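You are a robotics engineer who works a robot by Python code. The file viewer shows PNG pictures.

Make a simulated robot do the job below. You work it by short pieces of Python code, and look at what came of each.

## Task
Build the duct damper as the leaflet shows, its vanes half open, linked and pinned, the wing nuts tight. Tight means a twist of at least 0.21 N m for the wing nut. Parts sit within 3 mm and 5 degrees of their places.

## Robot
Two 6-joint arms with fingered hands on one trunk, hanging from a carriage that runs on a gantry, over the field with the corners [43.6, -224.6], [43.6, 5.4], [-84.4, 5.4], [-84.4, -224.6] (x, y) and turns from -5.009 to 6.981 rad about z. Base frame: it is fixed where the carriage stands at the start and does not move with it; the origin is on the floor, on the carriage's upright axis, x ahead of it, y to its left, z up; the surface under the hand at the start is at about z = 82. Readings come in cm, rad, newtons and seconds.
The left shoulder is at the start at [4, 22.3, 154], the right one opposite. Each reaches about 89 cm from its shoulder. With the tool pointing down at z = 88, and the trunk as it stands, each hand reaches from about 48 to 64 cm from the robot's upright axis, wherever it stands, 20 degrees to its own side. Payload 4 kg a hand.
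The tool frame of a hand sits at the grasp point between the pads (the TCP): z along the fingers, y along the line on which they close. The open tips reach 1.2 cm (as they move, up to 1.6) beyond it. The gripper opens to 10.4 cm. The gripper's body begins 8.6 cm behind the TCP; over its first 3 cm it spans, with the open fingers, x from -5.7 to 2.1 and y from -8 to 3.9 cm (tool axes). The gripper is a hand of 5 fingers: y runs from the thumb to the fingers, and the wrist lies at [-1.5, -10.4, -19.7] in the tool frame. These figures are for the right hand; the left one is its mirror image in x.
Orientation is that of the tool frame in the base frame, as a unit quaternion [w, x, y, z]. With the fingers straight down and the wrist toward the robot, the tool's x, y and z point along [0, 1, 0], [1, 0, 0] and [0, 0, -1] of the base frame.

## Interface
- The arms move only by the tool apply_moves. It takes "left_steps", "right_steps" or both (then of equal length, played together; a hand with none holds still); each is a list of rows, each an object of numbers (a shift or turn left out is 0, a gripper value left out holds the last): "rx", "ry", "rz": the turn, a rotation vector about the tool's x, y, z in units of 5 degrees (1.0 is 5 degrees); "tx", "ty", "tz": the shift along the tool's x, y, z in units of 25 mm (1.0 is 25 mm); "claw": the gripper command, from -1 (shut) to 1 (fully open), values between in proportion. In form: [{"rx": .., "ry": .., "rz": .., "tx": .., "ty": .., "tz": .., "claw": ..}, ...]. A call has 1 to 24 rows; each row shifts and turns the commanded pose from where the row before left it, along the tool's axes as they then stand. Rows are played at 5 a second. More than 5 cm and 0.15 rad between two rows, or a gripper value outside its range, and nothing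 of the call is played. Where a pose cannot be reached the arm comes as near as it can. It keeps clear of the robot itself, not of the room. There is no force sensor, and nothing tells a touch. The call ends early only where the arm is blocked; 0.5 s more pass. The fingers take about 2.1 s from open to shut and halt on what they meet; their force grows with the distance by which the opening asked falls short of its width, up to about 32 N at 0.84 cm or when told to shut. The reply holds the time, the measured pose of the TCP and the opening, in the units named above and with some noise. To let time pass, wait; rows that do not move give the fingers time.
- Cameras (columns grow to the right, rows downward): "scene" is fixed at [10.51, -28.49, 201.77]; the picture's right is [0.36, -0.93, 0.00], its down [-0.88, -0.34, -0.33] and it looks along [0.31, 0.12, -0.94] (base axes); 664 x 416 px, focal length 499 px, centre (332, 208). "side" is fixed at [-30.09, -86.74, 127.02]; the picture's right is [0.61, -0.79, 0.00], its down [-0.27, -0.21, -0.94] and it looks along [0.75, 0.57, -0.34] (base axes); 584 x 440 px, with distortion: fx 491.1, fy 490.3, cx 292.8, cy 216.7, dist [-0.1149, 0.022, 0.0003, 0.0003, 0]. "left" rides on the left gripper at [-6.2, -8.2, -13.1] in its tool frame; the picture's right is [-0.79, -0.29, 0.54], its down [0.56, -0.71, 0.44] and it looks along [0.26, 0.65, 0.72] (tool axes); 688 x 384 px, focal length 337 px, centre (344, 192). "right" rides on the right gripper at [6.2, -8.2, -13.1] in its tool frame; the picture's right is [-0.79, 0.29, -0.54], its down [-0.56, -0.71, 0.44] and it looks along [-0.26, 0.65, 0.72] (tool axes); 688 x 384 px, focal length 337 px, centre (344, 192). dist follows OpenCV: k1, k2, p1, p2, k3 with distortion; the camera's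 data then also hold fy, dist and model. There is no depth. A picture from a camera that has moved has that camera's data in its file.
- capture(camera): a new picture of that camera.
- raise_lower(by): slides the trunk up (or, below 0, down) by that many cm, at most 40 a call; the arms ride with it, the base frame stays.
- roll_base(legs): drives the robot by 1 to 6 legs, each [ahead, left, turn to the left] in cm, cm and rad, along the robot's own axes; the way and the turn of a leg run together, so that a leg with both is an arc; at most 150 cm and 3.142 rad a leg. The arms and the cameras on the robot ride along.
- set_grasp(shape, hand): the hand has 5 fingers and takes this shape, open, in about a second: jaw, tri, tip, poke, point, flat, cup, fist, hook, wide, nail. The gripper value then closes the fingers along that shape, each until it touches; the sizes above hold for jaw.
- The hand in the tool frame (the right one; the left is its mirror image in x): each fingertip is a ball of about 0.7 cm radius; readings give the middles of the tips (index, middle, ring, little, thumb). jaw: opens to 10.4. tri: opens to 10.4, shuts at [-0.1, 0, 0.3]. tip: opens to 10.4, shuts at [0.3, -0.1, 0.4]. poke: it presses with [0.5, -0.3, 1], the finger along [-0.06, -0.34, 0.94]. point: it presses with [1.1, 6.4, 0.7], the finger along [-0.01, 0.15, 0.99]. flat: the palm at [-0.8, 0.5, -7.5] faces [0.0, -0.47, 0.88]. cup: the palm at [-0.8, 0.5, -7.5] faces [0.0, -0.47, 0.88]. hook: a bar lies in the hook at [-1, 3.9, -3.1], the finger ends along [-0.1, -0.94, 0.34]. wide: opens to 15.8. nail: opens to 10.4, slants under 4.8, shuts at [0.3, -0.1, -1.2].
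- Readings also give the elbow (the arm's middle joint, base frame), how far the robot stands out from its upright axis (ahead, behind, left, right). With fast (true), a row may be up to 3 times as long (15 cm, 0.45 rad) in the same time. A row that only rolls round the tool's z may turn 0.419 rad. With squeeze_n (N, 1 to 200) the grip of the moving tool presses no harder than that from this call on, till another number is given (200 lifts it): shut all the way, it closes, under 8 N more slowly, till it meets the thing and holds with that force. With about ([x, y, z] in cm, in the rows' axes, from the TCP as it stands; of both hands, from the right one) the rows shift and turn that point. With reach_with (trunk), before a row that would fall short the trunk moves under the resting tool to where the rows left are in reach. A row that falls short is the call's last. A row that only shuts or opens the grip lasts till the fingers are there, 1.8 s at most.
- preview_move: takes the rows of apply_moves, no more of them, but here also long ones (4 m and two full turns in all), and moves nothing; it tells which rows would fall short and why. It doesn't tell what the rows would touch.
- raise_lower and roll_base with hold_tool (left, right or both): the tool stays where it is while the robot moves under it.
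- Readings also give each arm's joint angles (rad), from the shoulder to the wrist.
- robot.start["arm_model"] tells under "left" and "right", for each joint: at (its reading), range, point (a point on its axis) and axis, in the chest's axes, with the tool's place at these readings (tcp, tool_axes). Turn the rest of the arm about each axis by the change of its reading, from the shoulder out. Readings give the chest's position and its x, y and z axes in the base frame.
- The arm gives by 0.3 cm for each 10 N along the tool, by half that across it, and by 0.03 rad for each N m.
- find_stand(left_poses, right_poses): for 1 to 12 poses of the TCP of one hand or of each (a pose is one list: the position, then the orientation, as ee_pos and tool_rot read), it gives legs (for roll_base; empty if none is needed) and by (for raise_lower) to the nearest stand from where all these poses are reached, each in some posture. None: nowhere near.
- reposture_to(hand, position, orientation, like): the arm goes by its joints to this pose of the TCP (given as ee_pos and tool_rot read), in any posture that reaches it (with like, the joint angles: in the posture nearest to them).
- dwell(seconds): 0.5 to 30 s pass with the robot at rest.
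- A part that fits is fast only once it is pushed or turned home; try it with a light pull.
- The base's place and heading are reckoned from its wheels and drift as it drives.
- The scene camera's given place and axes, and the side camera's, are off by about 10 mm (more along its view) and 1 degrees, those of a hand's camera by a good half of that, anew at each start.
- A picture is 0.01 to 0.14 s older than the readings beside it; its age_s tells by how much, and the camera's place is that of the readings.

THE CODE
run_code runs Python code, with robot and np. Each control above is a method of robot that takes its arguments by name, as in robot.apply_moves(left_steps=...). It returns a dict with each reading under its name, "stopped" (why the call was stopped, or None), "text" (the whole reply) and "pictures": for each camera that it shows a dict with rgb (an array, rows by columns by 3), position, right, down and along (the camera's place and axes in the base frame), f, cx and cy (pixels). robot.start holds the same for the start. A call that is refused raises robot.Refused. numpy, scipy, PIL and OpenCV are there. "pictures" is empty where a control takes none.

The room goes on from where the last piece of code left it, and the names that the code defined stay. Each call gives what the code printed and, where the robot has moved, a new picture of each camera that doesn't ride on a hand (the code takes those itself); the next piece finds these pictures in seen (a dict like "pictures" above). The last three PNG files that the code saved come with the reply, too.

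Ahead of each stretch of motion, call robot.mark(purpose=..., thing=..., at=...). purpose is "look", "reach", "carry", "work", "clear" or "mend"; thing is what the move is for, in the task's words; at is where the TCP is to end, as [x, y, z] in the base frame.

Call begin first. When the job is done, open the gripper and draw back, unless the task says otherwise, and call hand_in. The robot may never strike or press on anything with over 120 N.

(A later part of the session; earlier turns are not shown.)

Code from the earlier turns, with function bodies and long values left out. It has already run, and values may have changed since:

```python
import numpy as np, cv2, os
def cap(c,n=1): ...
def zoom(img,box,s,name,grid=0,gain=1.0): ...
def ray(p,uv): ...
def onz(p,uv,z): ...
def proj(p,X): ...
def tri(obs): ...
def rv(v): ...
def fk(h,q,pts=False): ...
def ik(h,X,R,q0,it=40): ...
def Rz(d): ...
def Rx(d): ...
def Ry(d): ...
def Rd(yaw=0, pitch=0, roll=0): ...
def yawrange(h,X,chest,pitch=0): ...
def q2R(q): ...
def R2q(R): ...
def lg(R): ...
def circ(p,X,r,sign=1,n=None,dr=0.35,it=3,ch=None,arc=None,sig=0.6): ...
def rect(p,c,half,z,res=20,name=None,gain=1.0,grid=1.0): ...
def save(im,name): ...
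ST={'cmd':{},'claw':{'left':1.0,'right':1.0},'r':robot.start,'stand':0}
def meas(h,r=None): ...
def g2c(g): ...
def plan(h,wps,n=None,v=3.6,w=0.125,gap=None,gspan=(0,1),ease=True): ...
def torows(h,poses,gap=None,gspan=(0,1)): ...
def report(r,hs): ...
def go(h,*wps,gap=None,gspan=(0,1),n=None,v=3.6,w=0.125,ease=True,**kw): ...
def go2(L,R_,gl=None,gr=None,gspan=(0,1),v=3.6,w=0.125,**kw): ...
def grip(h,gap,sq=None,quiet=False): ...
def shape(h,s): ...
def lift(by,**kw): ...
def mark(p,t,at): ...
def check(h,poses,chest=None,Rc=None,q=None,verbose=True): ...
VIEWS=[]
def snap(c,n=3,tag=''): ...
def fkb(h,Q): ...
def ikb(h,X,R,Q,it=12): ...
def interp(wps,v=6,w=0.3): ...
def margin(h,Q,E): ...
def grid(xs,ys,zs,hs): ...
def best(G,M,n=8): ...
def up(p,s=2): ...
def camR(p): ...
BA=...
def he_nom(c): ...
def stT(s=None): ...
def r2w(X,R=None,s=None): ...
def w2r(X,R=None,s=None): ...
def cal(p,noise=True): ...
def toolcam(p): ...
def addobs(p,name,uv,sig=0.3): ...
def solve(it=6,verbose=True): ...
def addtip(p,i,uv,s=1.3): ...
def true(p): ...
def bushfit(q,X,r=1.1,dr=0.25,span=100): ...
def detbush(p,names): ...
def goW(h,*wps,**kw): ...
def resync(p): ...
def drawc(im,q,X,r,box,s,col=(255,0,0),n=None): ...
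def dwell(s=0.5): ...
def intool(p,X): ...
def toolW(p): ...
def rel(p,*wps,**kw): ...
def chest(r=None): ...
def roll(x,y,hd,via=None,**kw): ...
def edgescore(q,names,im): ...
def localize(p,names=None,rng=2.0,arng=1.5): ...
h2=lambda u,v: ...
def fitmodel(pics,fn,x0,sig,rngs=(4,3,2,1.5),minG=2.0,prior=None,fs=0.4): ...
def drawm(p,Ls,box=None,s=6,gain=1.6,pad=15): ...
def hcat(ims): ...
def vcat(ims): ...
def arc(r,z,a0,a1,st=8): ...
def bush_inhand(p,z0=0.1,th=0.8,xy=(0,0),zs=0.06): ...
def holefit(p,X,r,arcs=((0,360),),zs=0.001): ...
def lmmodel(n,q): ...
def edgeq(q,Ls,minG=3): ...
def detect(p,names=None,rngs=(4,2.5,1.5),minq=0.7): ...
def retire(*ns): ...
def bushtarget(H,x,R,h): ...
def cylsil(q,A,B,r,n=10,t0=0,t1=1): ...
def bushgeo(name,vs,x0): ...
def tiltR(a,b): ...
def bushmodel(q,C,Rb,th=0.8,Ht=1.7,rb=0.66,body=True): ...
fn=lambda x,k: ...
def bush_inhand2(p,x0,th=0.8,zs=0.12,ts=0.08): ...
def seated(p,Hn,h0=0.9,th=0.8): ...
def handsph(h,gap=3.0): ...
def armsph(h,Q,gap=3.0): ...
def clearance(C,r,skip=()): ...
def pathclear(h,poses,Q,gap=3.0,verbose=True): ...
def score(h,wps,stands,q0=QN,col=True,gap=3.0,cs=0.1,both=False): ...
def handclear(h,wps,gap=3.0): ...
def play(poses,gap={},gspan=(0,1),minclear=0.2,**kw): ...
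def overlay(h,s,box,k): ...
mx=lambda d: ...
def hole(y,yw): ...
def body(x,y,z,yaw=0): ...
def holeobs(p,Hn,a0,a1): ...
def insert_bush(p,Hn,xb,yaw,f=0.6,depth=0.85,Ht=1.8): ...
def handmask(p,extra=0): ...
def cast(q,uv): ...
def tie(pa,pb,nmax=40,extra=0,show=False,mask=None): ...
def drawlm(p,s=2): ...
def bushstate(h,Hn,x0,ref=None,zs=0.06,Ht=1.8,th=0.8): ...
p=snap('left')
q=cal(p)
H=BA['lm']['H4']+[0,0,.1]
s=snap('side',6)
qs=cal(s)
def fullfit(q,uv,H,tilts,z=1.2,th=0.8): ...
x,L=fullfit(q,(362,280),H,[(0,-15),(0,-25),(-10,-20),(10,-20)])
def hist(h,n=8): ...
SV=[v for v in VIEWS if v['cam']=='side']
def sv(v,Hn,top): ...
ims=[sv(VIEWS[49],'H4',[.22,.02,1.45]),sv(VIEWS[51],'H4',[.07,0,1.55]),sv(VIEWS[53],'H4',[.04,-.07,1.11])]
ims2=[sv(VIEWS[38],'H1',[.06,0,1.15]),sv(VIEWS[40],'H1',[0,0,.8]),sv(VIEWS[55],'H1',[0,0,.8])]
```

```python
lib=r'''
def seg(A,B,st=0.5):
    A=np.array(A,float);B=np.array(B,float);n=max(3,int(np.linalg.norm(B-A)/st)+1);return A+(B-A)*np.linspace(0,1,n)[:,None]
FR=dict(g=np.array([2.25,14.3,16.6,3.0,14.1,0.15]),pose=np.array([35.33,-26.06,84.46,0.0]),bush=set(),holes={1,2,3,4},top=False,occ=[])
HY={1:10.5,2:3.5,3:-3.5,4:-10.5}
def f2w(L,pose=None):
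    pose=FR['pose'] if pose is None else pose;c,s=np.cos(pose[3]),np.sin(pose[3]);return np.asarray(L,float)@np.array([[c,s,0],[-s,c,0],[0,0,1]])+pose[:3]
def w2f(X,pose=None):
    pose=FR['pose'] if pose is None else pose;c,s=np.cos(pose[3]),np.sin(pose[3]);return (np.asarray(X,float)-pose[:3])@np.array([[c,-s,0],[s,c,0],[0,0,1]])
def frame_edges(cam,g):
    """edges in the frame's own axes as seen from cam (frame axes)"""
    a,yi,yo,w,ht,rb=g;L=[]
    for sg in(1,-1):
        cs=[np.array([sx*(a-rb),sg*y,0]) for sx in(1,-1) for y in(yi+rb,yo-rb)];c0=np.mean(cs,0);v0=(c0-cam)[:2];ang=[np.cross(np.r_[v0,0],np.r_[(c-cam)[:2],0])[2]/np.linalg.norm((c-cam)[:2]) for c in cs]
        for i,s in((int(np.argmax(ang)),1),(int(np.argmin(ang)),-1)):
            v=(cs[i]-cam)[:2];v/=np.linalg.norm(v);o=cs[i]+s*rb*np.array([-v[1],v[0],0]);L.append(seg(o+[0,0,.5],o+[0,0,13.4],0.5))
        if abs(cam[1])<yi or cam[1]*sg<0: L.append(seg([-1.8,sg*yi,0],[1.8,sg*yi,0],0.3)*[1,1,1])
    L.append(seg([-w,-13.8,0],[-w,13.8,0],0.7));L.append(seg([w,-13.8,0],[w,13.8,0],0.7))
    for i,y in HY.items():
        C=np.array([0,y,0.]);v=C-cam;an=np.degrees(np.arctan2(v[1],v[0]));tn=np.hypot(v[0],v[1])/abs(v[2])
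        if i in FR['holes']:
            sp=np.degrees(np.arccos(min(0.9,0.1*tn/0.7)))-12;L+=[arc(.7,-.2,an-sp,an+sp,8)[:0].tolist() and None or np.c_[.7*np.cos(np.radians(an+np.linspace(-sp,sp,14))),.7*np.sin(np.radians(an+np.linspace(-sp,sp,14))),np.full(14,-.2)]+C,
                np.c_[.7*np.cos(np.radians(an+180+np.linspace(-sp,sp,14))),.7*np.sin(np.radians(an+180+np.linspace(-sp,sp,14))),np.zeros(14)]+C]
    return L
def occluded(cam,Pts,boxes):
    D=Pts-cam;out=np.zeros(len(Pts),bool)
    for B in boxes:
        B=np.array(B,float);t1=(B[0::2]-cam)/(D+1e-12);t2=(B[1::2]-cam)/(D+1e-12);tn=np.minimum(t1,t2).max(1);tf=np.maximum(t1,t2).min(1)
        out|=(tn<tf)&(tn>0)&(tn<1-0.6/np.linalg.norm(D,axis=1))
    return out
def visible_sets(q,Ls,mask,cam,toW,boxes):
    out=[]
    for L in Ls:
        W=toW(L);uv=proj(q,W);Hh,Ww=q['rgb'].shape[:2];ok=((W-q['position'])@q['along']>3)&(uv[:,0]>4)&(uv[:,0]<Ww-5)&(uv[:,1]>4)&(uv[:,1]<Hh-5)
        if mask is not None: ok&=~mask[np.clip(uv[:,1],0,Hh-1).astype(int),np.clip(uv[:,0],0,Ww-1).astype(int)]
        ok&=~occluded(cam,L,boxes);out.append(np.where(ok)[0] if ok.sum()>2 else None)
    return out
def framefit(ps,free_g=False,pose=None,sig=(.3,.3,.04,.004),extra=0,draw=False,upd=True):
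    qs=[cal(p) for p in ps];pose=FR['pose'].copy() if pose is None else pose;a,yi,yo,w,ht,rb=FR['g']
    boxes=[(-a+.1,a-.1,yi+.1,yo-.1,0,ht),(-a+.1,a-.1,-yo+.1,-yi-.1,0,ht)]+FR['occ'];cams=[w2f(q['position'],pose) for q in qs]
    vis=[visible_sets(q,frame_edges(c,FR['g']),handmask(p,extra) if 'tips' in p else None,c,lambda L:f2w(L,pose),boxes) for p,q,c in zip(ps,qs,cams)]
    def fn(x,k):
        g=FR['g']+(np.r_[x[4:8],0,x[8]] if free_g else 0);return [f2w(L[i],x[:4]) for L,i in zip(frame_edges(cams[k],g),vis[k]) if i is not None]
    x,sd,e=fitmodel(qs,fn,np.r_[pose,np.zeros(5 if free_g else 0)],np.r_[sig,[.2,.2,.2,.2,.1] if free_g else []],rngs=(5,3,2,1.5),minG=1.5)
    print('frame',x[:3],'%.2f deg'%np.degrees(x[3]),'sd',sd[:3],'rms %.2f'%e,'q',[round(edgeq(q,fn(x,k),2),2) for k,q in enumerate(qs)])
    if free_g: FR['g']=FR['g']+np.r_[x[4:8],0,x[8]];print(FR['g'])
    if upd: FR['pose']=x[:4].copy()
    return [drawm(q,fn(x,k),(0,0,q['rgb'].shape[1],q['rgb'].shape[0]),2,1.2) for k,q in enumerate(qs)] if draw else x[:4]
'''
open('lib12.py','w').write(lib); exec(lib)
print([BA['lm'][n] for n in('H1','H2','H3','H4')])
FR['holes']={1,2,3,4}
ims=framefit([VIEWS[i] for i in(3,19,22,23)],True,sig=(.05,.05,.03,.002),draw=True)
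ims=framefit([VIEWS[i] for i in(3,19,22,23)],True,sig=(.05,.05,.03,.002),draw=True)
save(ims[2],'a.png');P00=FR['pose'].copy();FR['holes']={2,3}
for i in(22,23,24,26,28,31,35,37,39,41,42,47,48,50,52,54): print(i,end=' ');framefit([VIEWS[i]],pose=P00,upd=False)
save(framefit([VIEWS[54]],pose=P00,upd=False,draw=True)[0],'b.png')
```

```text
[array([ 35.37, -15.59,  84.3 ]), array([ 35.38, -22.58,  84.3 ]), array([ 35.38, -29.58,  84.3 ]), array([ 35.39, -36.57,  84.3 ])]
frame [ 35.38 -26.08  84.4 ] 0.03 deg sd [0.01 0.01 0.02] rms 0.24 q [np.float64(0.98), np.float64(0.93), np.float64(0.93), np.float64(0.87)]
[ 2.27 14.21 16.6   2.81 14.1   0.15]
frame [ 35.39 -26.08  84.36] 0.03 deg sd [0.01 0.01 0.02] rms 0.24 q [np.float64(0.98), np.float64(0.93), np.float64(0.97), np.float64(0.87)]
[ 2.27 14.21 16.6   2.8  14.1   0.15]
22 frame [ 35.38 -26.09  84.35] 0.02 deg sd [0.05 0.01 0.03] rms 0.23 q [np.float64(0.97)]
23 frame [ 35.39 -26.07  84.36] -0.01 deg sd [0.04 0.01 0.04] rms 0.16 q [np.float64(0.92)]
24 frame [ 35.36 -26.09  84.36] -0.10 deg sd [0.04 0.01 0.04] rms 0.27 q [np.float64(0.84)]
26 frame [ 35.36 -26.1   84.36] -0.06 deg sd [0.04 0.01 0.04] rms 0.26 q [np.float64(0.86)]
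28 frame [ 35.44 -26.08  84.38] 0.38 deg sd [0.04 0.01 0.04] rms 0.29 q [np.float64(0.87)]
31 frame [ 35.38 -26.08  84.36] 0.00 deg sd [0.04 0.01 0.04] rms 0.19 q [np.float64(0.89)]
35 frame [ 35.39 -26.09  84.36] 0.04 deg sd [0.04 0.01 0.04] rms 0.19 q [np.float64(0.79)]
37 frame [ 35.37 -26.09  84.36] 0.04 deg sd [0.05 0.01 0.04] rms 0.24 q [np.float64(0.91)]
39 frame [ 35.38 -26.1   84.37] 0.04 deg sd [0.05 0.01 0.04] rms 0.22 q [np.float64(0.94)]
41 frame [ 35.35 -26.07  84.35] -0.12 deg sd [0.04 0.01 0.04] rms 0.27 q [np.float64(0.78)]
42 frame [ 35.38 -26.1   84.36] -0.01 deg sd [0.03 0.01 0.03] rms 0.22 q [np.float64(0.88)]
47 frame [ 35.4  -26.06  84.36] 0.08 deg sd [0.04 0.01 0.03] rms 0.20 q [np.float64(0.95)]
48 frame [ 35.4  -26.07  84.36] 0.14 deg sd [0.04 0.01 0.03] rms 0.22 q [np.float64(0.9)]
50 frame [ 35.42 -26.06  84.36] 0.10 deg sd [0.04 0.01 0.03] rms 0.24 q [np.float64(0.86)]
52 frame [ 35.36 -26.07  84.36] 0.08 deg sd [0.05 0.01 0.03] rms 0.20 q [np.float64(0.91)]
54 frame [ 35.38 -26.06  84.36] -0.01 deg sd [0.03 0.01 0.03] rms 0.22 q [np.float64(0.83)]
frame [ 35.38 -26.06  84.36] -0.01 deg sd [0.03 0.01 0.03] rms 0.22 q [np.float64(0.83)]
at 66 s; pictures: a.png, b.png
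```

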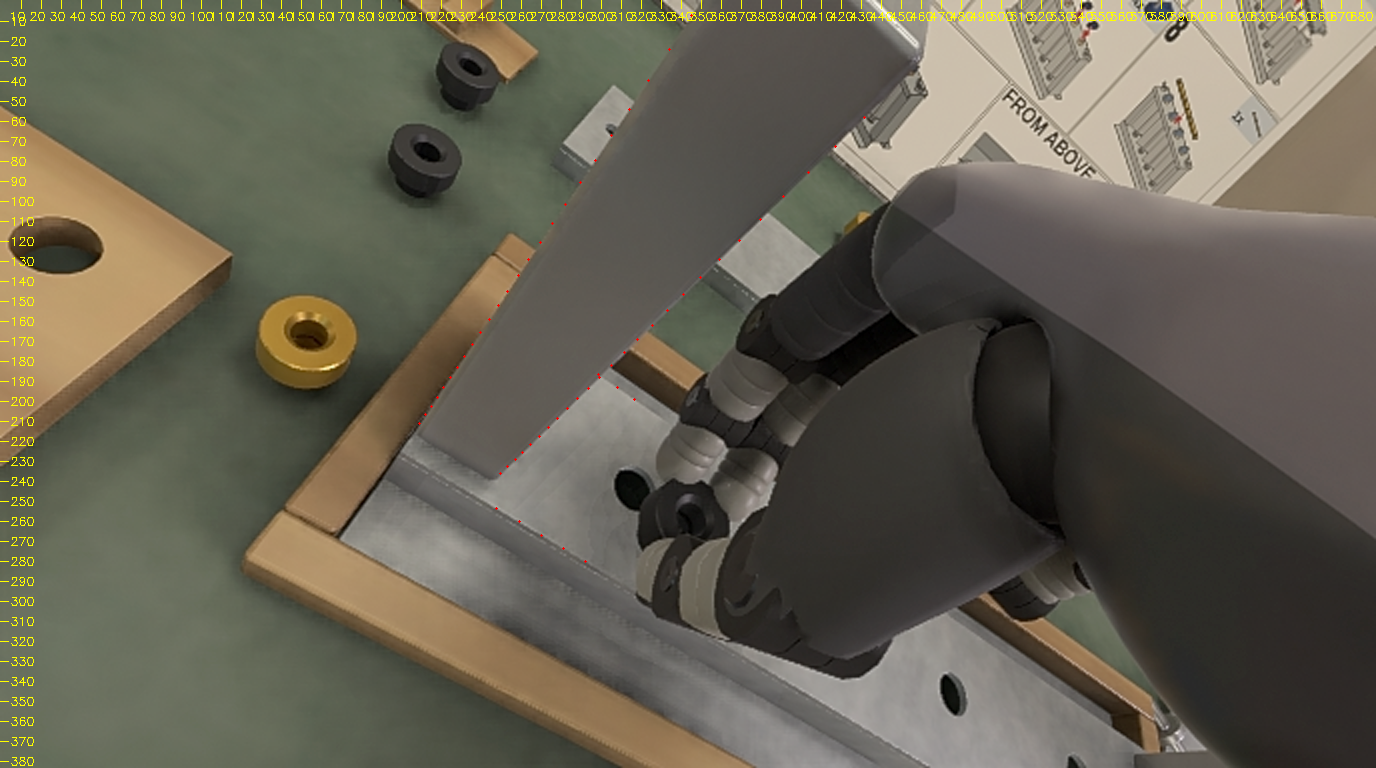

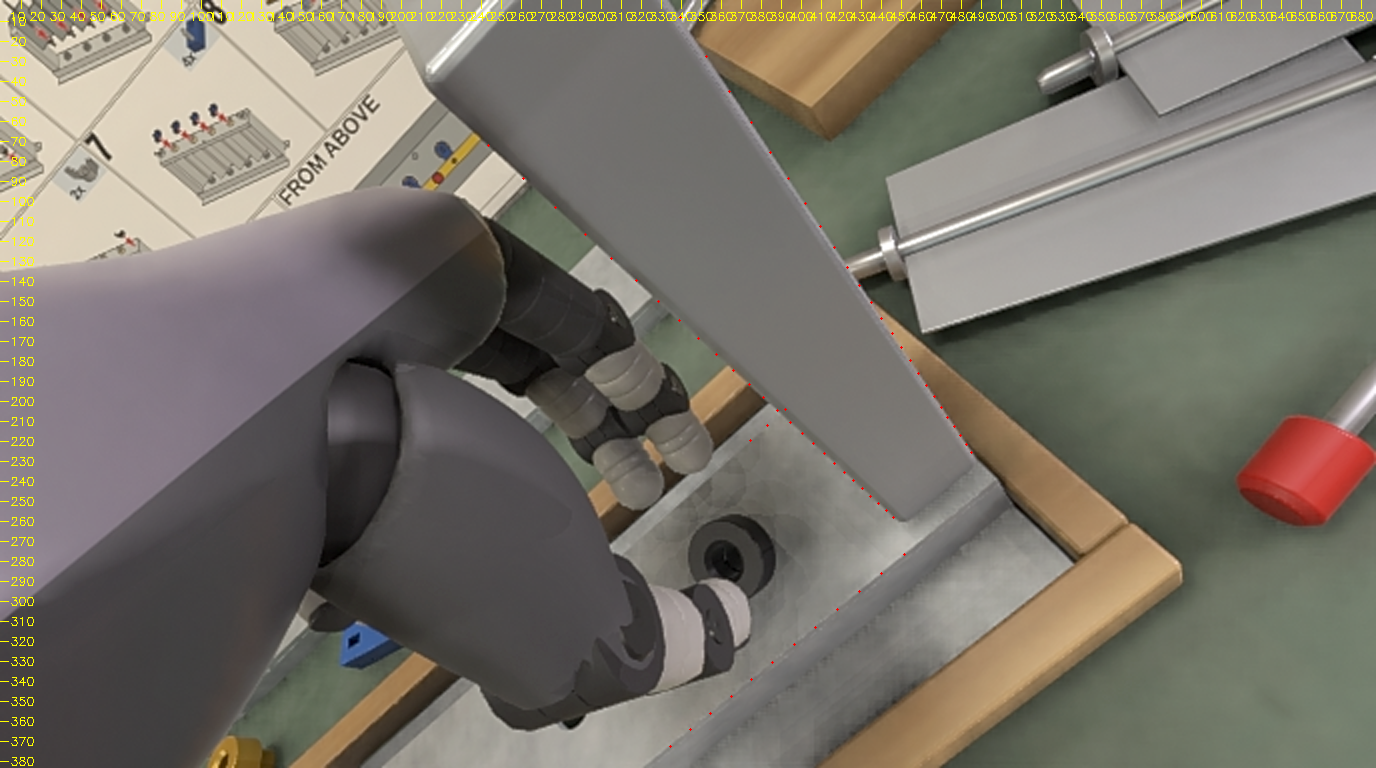

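```python
p=VIEWS[54];q=cal(p);H=f2w([0,-10.5,0])
x,L=fullfit(q,(362,280),H,[(-17,-25)])
axb=tiltR(*x[3:])[:,2];d=axb*[1,1,0];d/=np.linalg.norm(d);k=np.cross([0,0,1],d)
R=rv(k*np.radians(18))@Rd(-15)
Cp=H+[0,0,1.33]+d*0.48
Xg=Cp-R@[0,-0.1,0.37];print(Xg-H,[ (Xg+R@np.array(t)-H).round(2) for t in([-.75,2.2,.35],[1,2.2,.4],[0,-2.3,.3],[-.75,1.5,.45],[1,1.2,.42],[0,-1.75,.3])])
print(handclear('left',[toolW(p),(Xg+[0,0,1.2],R),(Xg,R)]))
mark('mend','black bush',Xg)
rel(p,(Xg+[0,0,1.2],R),Xg,v=1.0,w=0.1,gap=3.2,gspan=(0,0.4))
p=snap('left');print(detect(p),tie(VIEWS[54],p));solve(2,0);print(toolW(p)[0]-Xg)
save(zoom(p['rgb'],(290,200,400,330),6,None,10,1.8),'a.png')
```

```text
q 0.81 top [-0.5   0.38  1.19] tilt [-17.   -24.62] sd [0.04 0.02 0.06 0.02 0.02] bottom [ 0.22 -0.11 -0.33]
[-0.4   0.31  1.71] [array([ 1.53, -0.98,  2.1 ]), array([2.02, 0.69, 1.87]), array([-2.45,  0.8 ,  0.76]), array([ 0.91, -0.83,  1.8 ]), array([1.1 , 0.92, 1.56]), array([-1.94,  0.67,  0.92])]
(0.74, 5, 8, 'sill')
left clearance 0.71 row 5 sphere 8 sill
left t=67.9 pos [ 34.88 -36.04  86.19] err [-0.09  0.13  0.13] rot err(deg) [-0.17 -0.32  0.04] gap 3.21 
['B3'] 9
[0.02 0.03 0.04]
at 68 s; pictures: scene, side, a.png
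```

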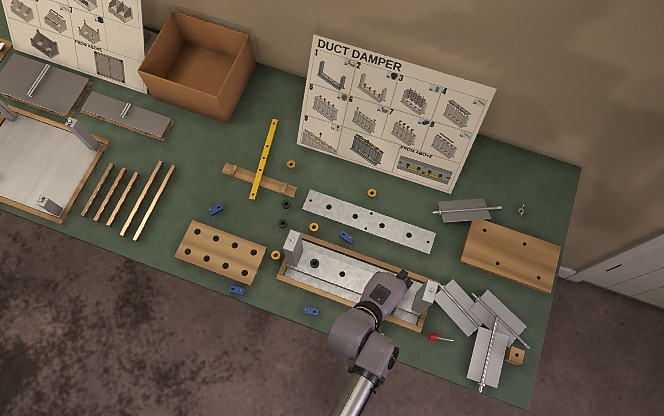

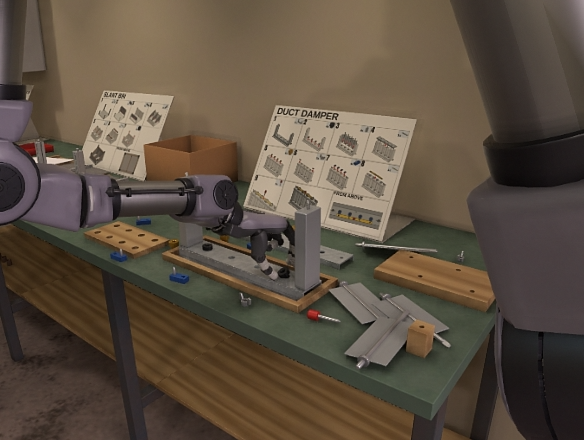

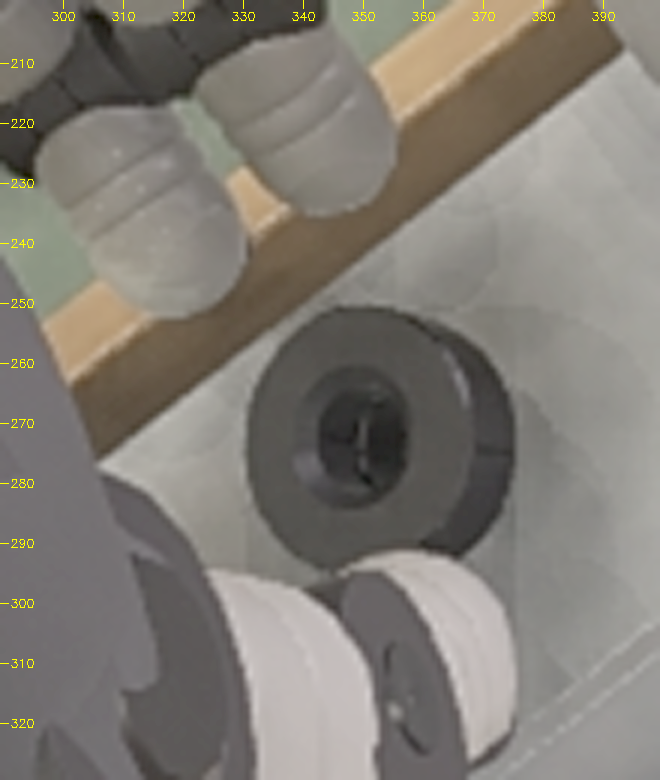

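```python
X,R=ST['cmd']['left']
play({'left':[(X-[0,0,0.12],R)]},quiet=True)
grip('left',0,10)
def bushfull(h,Hn,x0s,ref=None,th=0.8):
    p=snap(h);o=detect(p);nt=tie(ref,p) if ref is not None else 0;solve(2,0)
    res=[bush_inhand2(p,np.r_[x0[:3],np.radians(x0[3:])],zs=0.15,th=th,ts=0.15) for x0 in x0s]
    for r in res: print(r[0][:3],np.degrees(r[0][3:]),round(r[2],2))
    xc,ic,e=max(res,key=lambda r:r[2]);p['bush']=xc
    Xw,Rw=toolW(p);top=Xw+Rw@xc[:3]-f2w([0,HY[Hn],0]);ax=Rw@rv([xc[3],xc[4],0])@[0,0,1]
    print('top-hole',top,'bottom-hole',top+1.75*ax,'axis',ax,'tool-cmd',w2r(Xw)-p['cmd'][0])
    s=snap('side');q=cal(s);H=f2w([0,HY[Hn],0]);u,w=proj(q,H).astype(int);Rb=Rw@rv([xc[3],xc[4],0])
    im=drawm(q,[arc(1.1,0,0,350,15)@Rb.T+H+top,arc(1.1,.8,0,350,15)@Rb.T+H+top,arc(.7,0,120,310,20)+H],(u-15,w-18,u+15,w+10),20,1.8)
    save(hcat([ic,im]),'a.png');return p
p=bushfull('left',4,[(0,-0.2,0.4,a,b) for a in(0,-10) for b in(0,-10)],VIEWS[54])
```

```text
left clearance 0.59 row 0 sphere 8 sill
left t=70.2 pos [ 34.95 -36.13  86.11] err [-0.02  0.04  0.17] rot err(deg) [-0.17 -0.32  0.04] gap 1.09 
tips [[-0.58, 1.09, 0.43], [0.97, 0.91, 0.27], [2.58, -0.71, -6.06], [4.22, -1.01, -6.6], [-0.07, -1.17, 0.24]]
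[-0.12 -0.43  0.34] [-6.47 -3.53] 0.58
[-0.12 -0.43  0.35] [-7.22 -3.61] 0.56
[-0.11 -0.43  0.36] [-8.75 -3.43] 0.56
[-0.11 -0.43  0.36] [-8.67 -3.53] 0.55
top-hole [-0.78  0.35  1.34] bottom-hole [-0.19 -0.1  -0.24] axis [ 0.34 -0.26 -0.9 ] tool-cmd [-0.04  0.04  0.2 ]
at 70 s; pictures: scene, side, a.png
```

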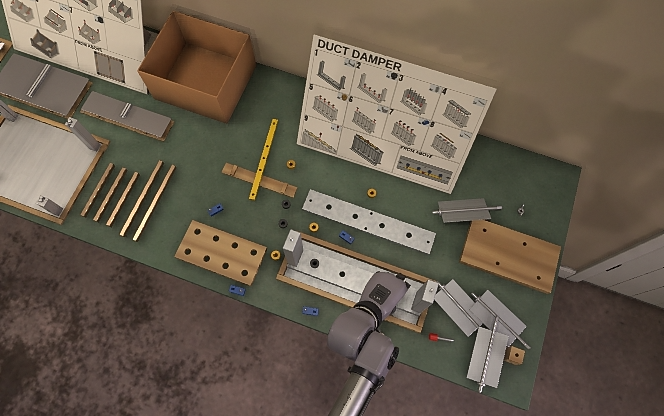

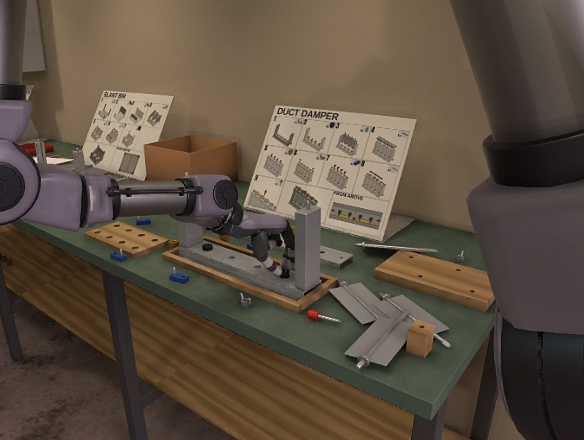

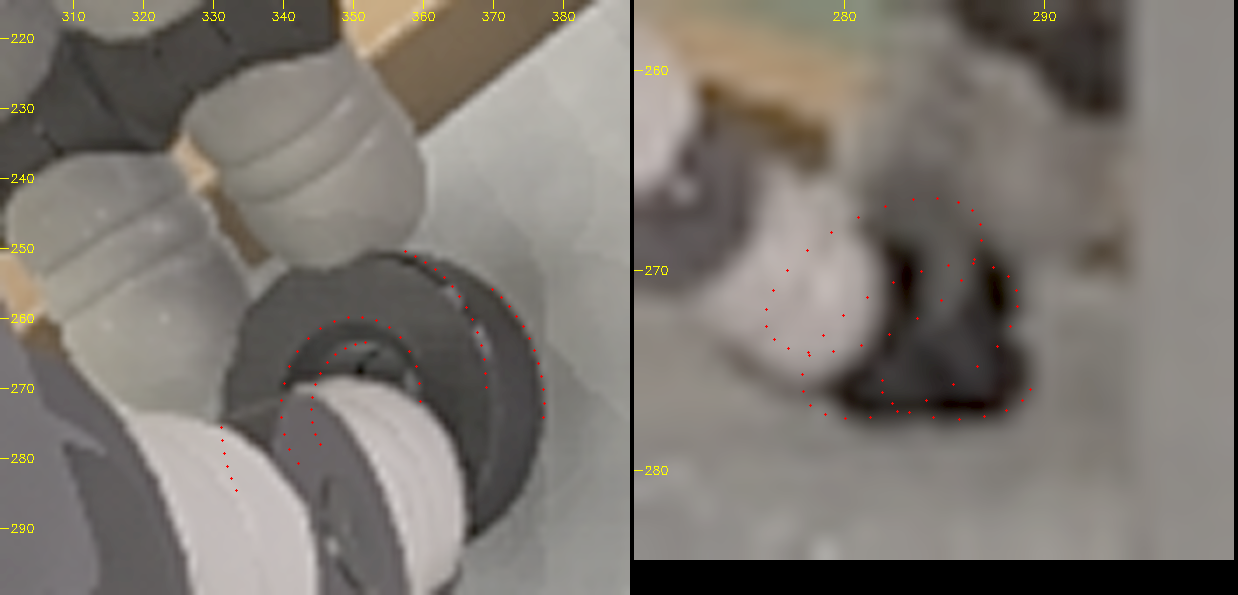

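```python
grip('left',4.0,quiet=True)
R=Rd(-15);H=f2w([0,-10.5,0]);Xg=H+[0,0,0.72+0.3]-R@[0.1,0.05,0]
rel(p,(Xg+[-0.15,0.1,0.4],R),Xg,v=0.8,w=0.1)
p=snap('left');print(detect(p),tie(VIEWS[54],p));solve(2,0);print(toolW(p)[0]-Xg,p['tips'][[0,1,4]].tolist())
q=cal(p);x,L=fullfit(q,proj(q,H+[-.5,.38,1.19]),H,[(-17,-25)])
save(drawm(q,L,(290,200,400,330),6,1.8),'a.png')
```

```text
left clearance 0.41 row 5 sphere 4 sill
left t=73.3 pos [ 35.35 -36.57  85.3 ] err [0.02 0.11 0.12] rot err(deg) [-0.24 -0.59  0.19] gap 4.02 
[] 15
[ 0.14  0.04 -0.  ] [[-0.78, 2.63, 0.44], [1.04, 2.72, 0.41], [0.01, -2.75, 0.31]]
q 0.93 top [-0.61  0.35  1.25] tilt [-19.88 -37.9 ] sd [0.03 0.01 0.04 0.01 0.01] bottom [ 0.45 -0.2  -0.03]
at 73 s; pictures: scene, side, a.png
```

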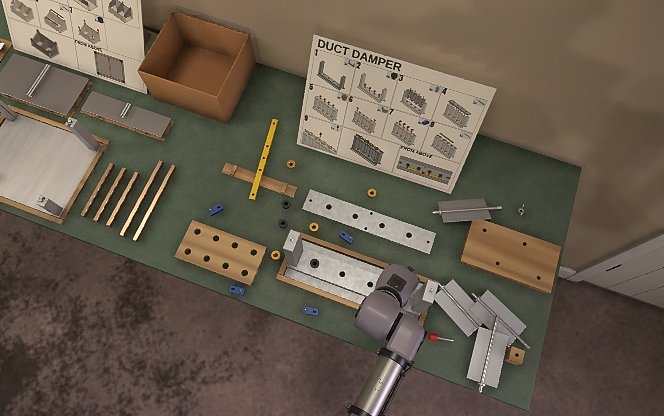

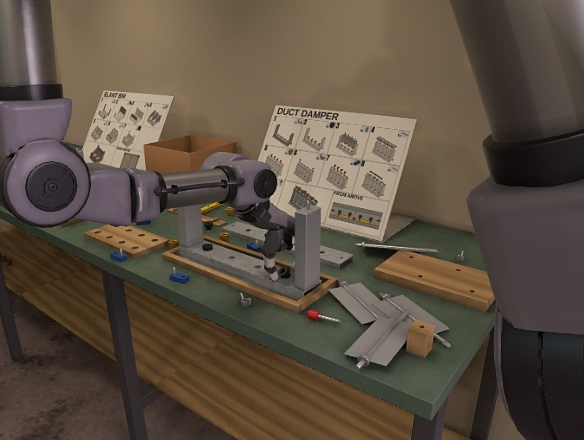

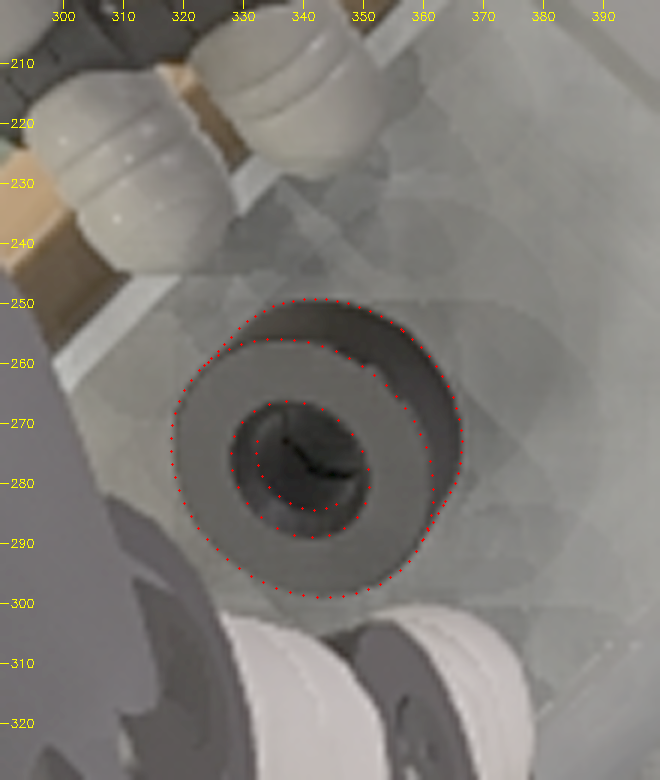

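```python
xB=x.copy();axb=tiltR(*x[3:])[:,2];d=axb*[1,1,0];tl=np.arcsin(np.linalg.norm(d));d/=np.linalg.norm(d);k=np.cross([0,0,1],d);az=np.degrees(np.arctan2(d[1],d[0]));print(az,np.degrees(tl))
def wcheck(h,wps,gap=3.0,**kw):
    ps=plan(h,[w2r(X,R) for X,R in wps],**kw);Q,E=check(h,ps);pathclear(h,ps,Q,gap)
    pv=robot.preview_move(**{h+'_steps':torows(h,ps)[:24]});print(len(ps),'rows;',pv['text'][:pv['text'].find('\n')][:200]);return Q
for f in (1.0,0.85):
  for ph_ in (74,80):
    R=rv(k*tl*f)@Rd(az-ph_-180);Xg=xB[:3]-R@[0.0,0.0,0.14]
    print(f,ph_,[ (Xg+R@np.array(t)-H).round(2)[2] for t in([-.75,2.05,.35],[1,2.05,.4],[0,-2.15,.3],[-.75,1.5,.45],[1,1.3,.42],[0,-1.75,.3])])
    wcheck('left',[(H+[-0.5,0.8,4.5],Rd(-15)),(H+[-2,2.5,5],rv(k*0.4)@Rd(-50)),(Xg+axb*3.2,R),(Xg,R)])
```

```text
152.31844890115266 42.798333641343746
1.0 74 [np.float64(0.99), np.float64(2.1), np.float64(0.73), np.float64(0.81), np.float64(1.94), np.float64(0.81)]
left max err 0.00 margins [0.79 0.36 0.65 1.35 1.   0.66] min|q5| 0.63 max dq 0.20 end [-0.16  0.37  0.    1.52  1.49 -1.01 -2.34]
left clearance 0.67 row 17 sphere 8 sill
18 rows; every row is in reach
1.0 80 [np.float64(0.84), np.float64(1.97), np.float64(0.88), np.float64(0.7), np.float64(1.87), np.float64(0.93)]
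left max err 0.00 margins [0.79 0.36 0.66 1.41 0.95 0.63] min|q5| 0.64 max dq 0.22 end [-0.15  0.36  0.    1.54  1.41 -1.06 -2.37]
left clearance 0.75 row 17 sphere 5 postR
18 rows; every row is in reach
0.85 74 [np.float64(0.99), np.float64(1.95), np.float64(0.77), np.float64(0.82), np.float64(1.81), np.float64(0.84)]
left max err 0.00 margins [0.79 0.36 0.66 1.48 0.94 0.83] min|q5| 0.64 max dq 0.22 end [-0.14  0.35  0.    1.56  1.35 -1.07 -2.17]
left clearance 0.68 row 16 sphere 6 postR
17 rows; every row is in reach
0.85 80 [np.float64(0.86), np.float64(1.84), np.float64(0.9), np.float64(0.72), np.float64(1.74), np.float64(0.94)]
left max err 0.00 margins [0.79 0.36 0.66 1.52 0.88 0.79] min|q5| 0.64 max dq 0.21 end [-0.12  0.34  0.    1.56  1.28 -1.13 -2.21]
left clearance 0.64 row 17 sphere 5 postR
18 rows; every row is in reach
at 73 s; pictures: scene, side
```

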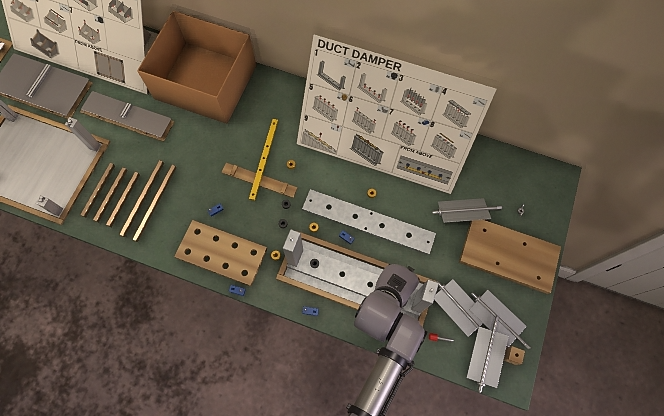

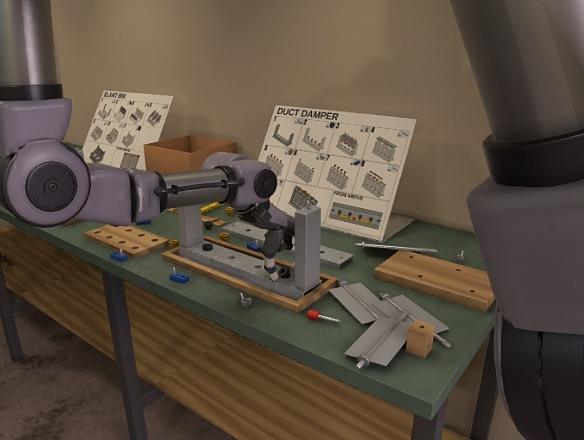

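```python
R=rv(k*tl)@Rd(az-77-180);Xg=xB[:3]-R@[0.0,0.0,0.08]
mark('mend','black bush',Xg)
rel(p,(H+[-0.4,0.5,4.3],Rd(-15)),(H+[-2,2.5,5],rv(k*0.4)@Rd(-50)),(Xg+axb*2.2,R),gap=3.1,gspan=(0.3,0.8))
p=snap('left');print(detect(p));solve(2,0);framefit([p],upd=False)
q=cal(p);x,L=fullfit(q,proj(q,xB[:3]),H,[np.degrees(xB[3:])]);print(intool(p,x[:3]))
save(drawm(q,L,(290,200,400,330),6,1.8),'a.png');save(drawlm(p),'b.png')
```

```text
left t=77.0 pos [ 33.26 -35.55  87.08] err [-0.03  0.02 -0.01] rot err(deg) [-0.23 -0.14 -0.24] gap 3.23 
[]
frame [ 35.38 -26.08  84.38] -0.16 deg sd [0.05 0.3  0.03] rms 0.25 q [np.float64(1.0)]
q 0.77 top [-0.51  0.38  1.27] tilt [-16.15 -37.56] sd [0.05 0.06 0.03 0.01 0.02] bottom [ 0.54 -0.07 -0.05]
[0.19 0.02 2.23]
at 77 s; pictures: scene, side, a.png, b.png
```

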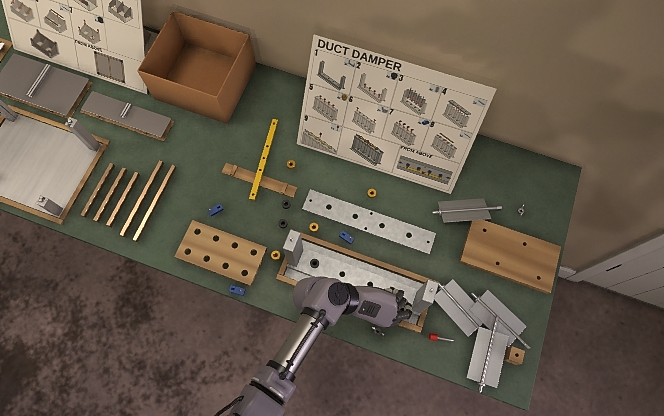

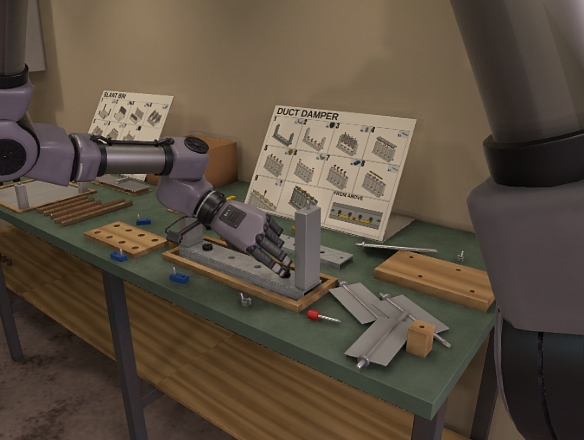

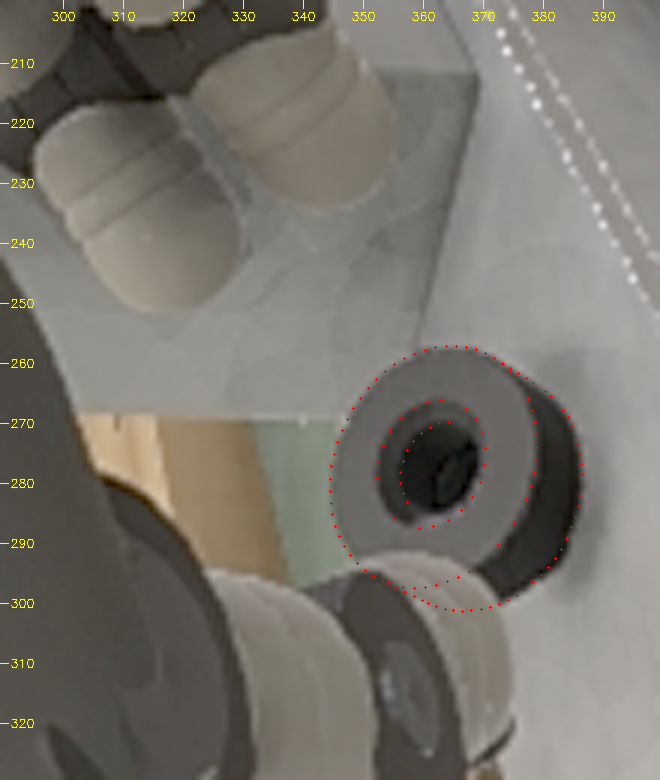

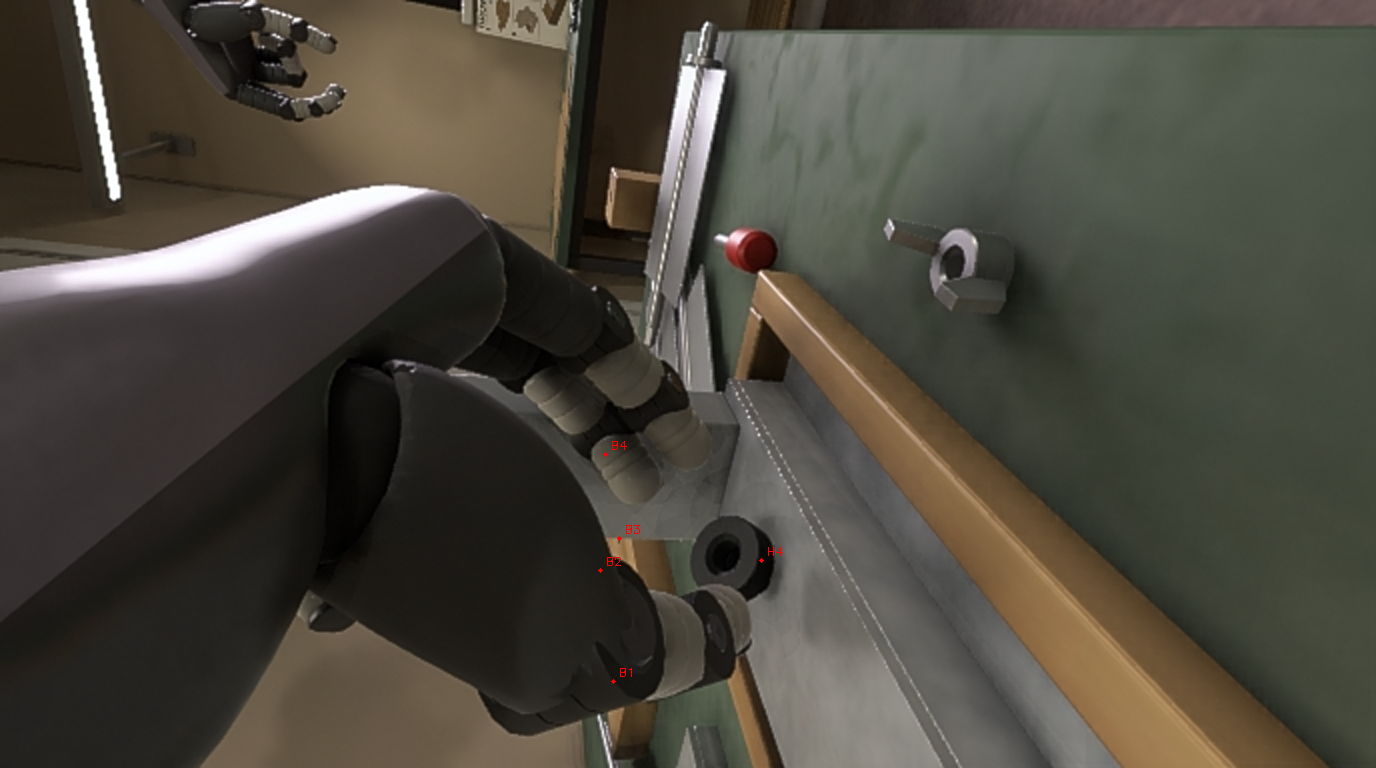

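```python
X,R=ST['cmd']['left']
go('left',X+R@[0.12,0,2.14],v=1.0)
grip('left',0,16)
pg=snap('left');xg,ig,e=bush_inhand2(pg,(0,0,0.08,0,0),zs=0.08);print(xg[:3],np.degrees(xg[3:]),e)
save(ig,'a.png')
```

```text
left clearance 0.59 row 3 sphere 8 sill
left t=78.1 pos [ 34.66 -36.01  85.8 ] err [0.01 0.25 0.22] rot err(deg) [ 0.01 -0.56 -0.35] gap 3.23 
left t=78.8 pos [ 34.71 -36.17  85.61] err [0.06 0.09 0.03] rot err(deg) [ 0.08 -0.56 -0.2 ] gap 1.8 
tips [[-0.65, 1.57, 0.4], [1.0, 1.39, 0.43], [2.61, -0.69, -5.65], [4.12, -1.06, -6.21], [0.13, -1.78, 0.25]]
[0.04 0.15 0.09] [ 0.2  -0.54] 0.890625
at 79 s; pictures: scene, side, a.png
```

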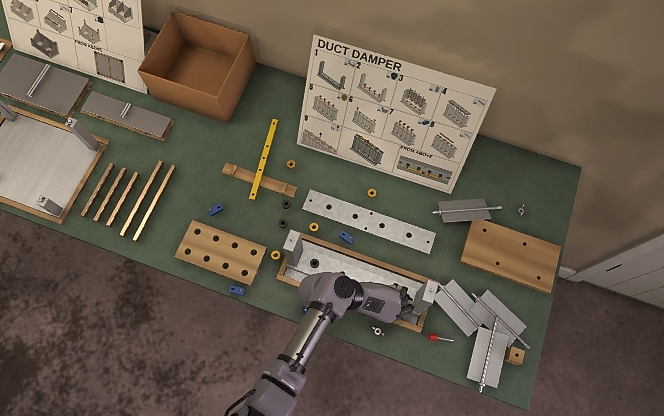

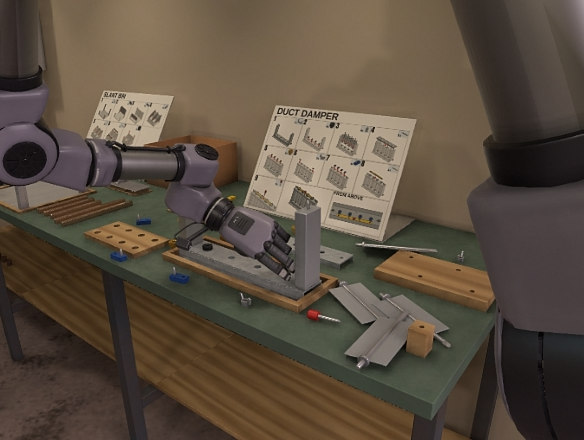

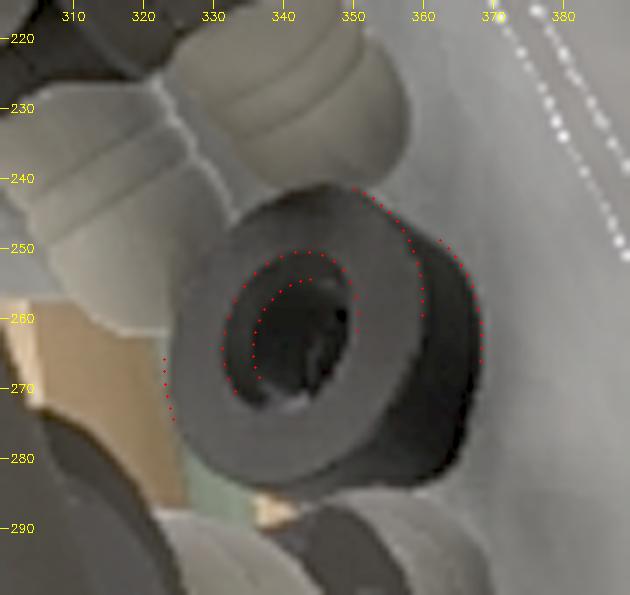

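```python
X,R=ST['cmd']['left']
r=play({'left':[(X,R),(X+[0,0,.05],R),(X+[0,0,.12],R)]});print(r['left_fingertips'])
assert r['left_finger_gap']<1.75 and r['left_finger_gap']>0.8
H=f2w([0,-10.5,0])
rel(p,(toolW(pg)[0]+axb*0.5+[0,0,1.2],None),(H+[-2,2.5,4],rv(k*0.4)@Rd(-50)),(H+[-2.0,0.3,3.8],Rd(-10)))
ph=p=snap('left');print(detect(p));solve(2,0)
xb,ib,e=bush_inhand2(p,xg,zs=0.06);print(xb[:3],np.degrees(xb[3:]),e,p['tips'][[0,1,4]].tolist())
FR['holes']={2,3,4};ih=holeobs(p,'H4',0,0);framefit([p],upd=False);print(BA['lm']['H4'])
save(hcat([ib,ih]),'a.png')
```

```text
left clearance 0.65 row 0 sphere 0 sill
left t=79.9 pos [ 34.63 -36.17  85.73] err [-0.02  0.09  0.03] rot err(deg) [-0.03 -0.54 -0.24] gap 1.28 
[[-0.76, 1.3, 0.42], [1.06, 1.12, 0.38], [2.62, -0.75, -6.1], [4.2, -0.91, -6.86], [-0.02, -1.58, 0.25]]
left t=83.9 pos [ 33.26 -36.38  88.32] err [0.   0.03 0.22] rot err(deg) [ 0.06 -0.25 -0.08] gap 1.43 
[]
[0.13 0.09 0.05] [-1.24 -1.37] 0.8125 [[-0.76, 1.3, 0.42], [0.97, 1.11, 0.31], [0.09, -1.61, 0.33]]
hole seen off by [ 0.01 -0.07] sd [0.02 0.02] rms 0.18 q 1.0
frame [ 35.43 -26.08  84.36] 0.03 deg sd [0.05 0.01 0.03] rms 0.29 q [np.float64(0.88)]
[ 35.38 -36.56  84.3 ]
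at 84 s; pictures: scene, side, a.png
```

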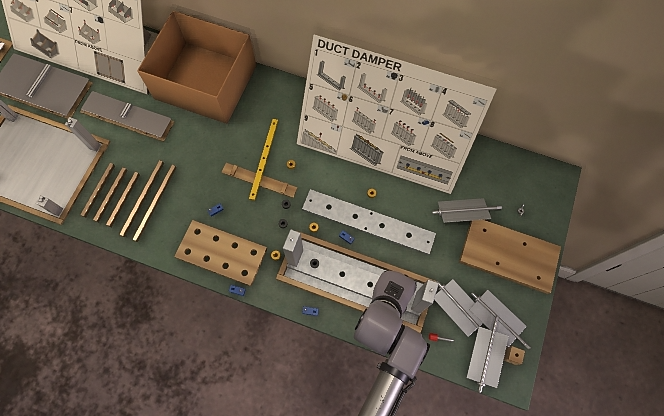

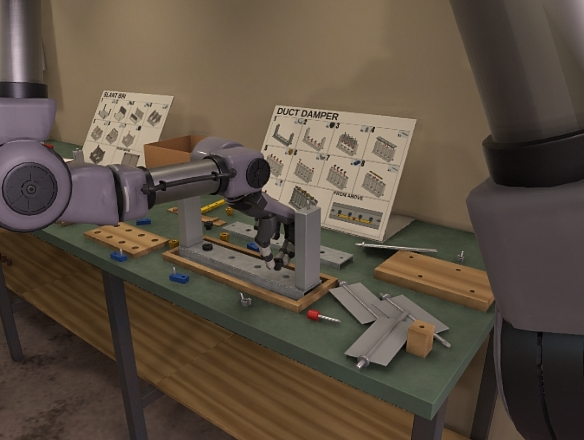

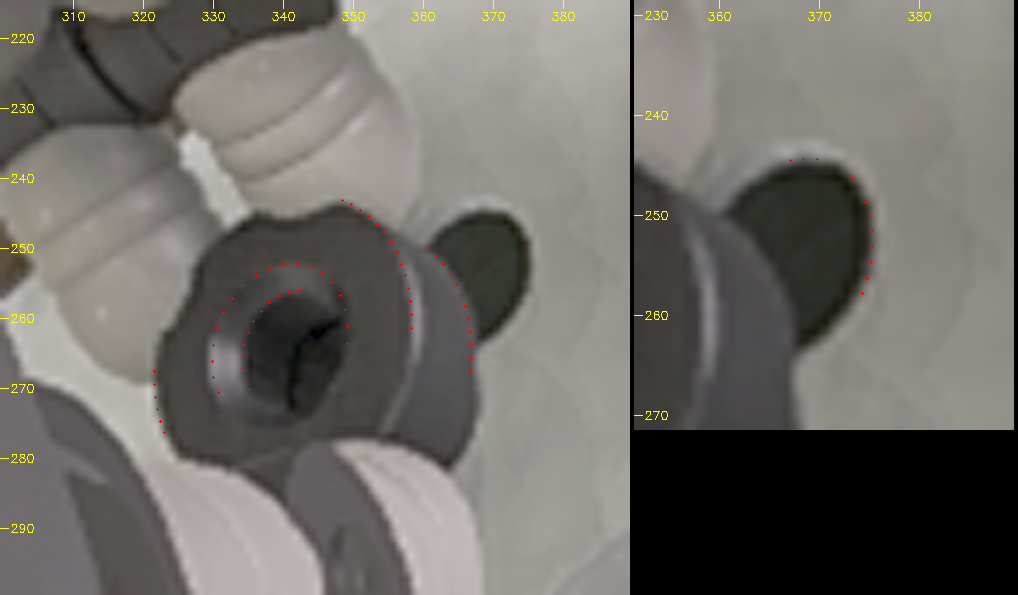

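```python
def bushgoal(Hn,xb,R,h,f=0.5,Ht=1.75):
    t=xb[3:]*f;return f2w([0,HY[Hn],h])-R@(xb[:3]+rv([t[0],t[1],0])@[0,0,Ht])
def bush_pre(h,ph,Hn,xb,yaw):
    R=Rd(yaw)@rv([-xb[3]*.5,-xb[4]*.5,0]);X=bushgoal(Hn,xb,R,0.2)
    rel(ph,(X+[0,0,0.7],R),X,v=1.2)
    p=snap(h);o=detect(p);nt=tie(ph,p);solve(2,0)
    x2,ib,e=bush_inhand2(p,xb,zs=0.03,ts=0.05);x2=(x2+xb)/2
    d=bushgoal(Hn,x2,toolW(p)[1],0.2)-toolW(p)[0];print(o,nt,'in hand',x2[:3],np.degrees(x2[3:]),'q %.2f'%e,'to go',d);p['bush']=x2
    return p,d
def bush_in(h,p,d,Hn,ref,depth=0.88):
    X,R=ST['cmd'][h];X1=X+d*[1,1,0]
    go(h,X1+[0,0,min(0,d[2])*0],X1+[-0.03,0,d[2]-0.2-depth],v=0.3,quiet=True)
    return bushfull(h,Hn,[np.r_[p['bush'][:3],np.degrees(p['bush'][3:])]],ref)
mark('work','black bush',f2w([0,-10.5,1]))
p,d=bush_pre('left',ph,4,xb,-10);framefit([p],upd=False)
p2=bush_in('left',p,d,4,ph)
```

```text
left clearance 0.98 row 4 sphere 21 postR
left t=85.3 pos [ 35.18 -36.71  86.31] err [0.03 0.06 0.02] rot err(deg) [-0.11 -0.27 -0.21] gap 1.43 
[] 12 in hand [0.13 0.09 0.05] [-0.91 -1.12] q 0.77 to go [-0.03  0.1   0.07]
frame [ 35.42 -26.08  84.36] 0.02 deg sd [0.04 0.01 0.04] rms 0.21 q [np.float64(0.85)]
left clearance 0.49 row 5 sphere 0 sill
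[ 0.01 -0.05  0.05] [-13.59  17.49] 0.52
top-hole [-0.08 -0.05  1.29] bottom-hole [ 0.4   0.42 -0.32] axis [ 0.27  0.26 -0.92] tool-cmd [0.23 0.04 0.43]
at 87 s; pictures: scene, side, a.png
```

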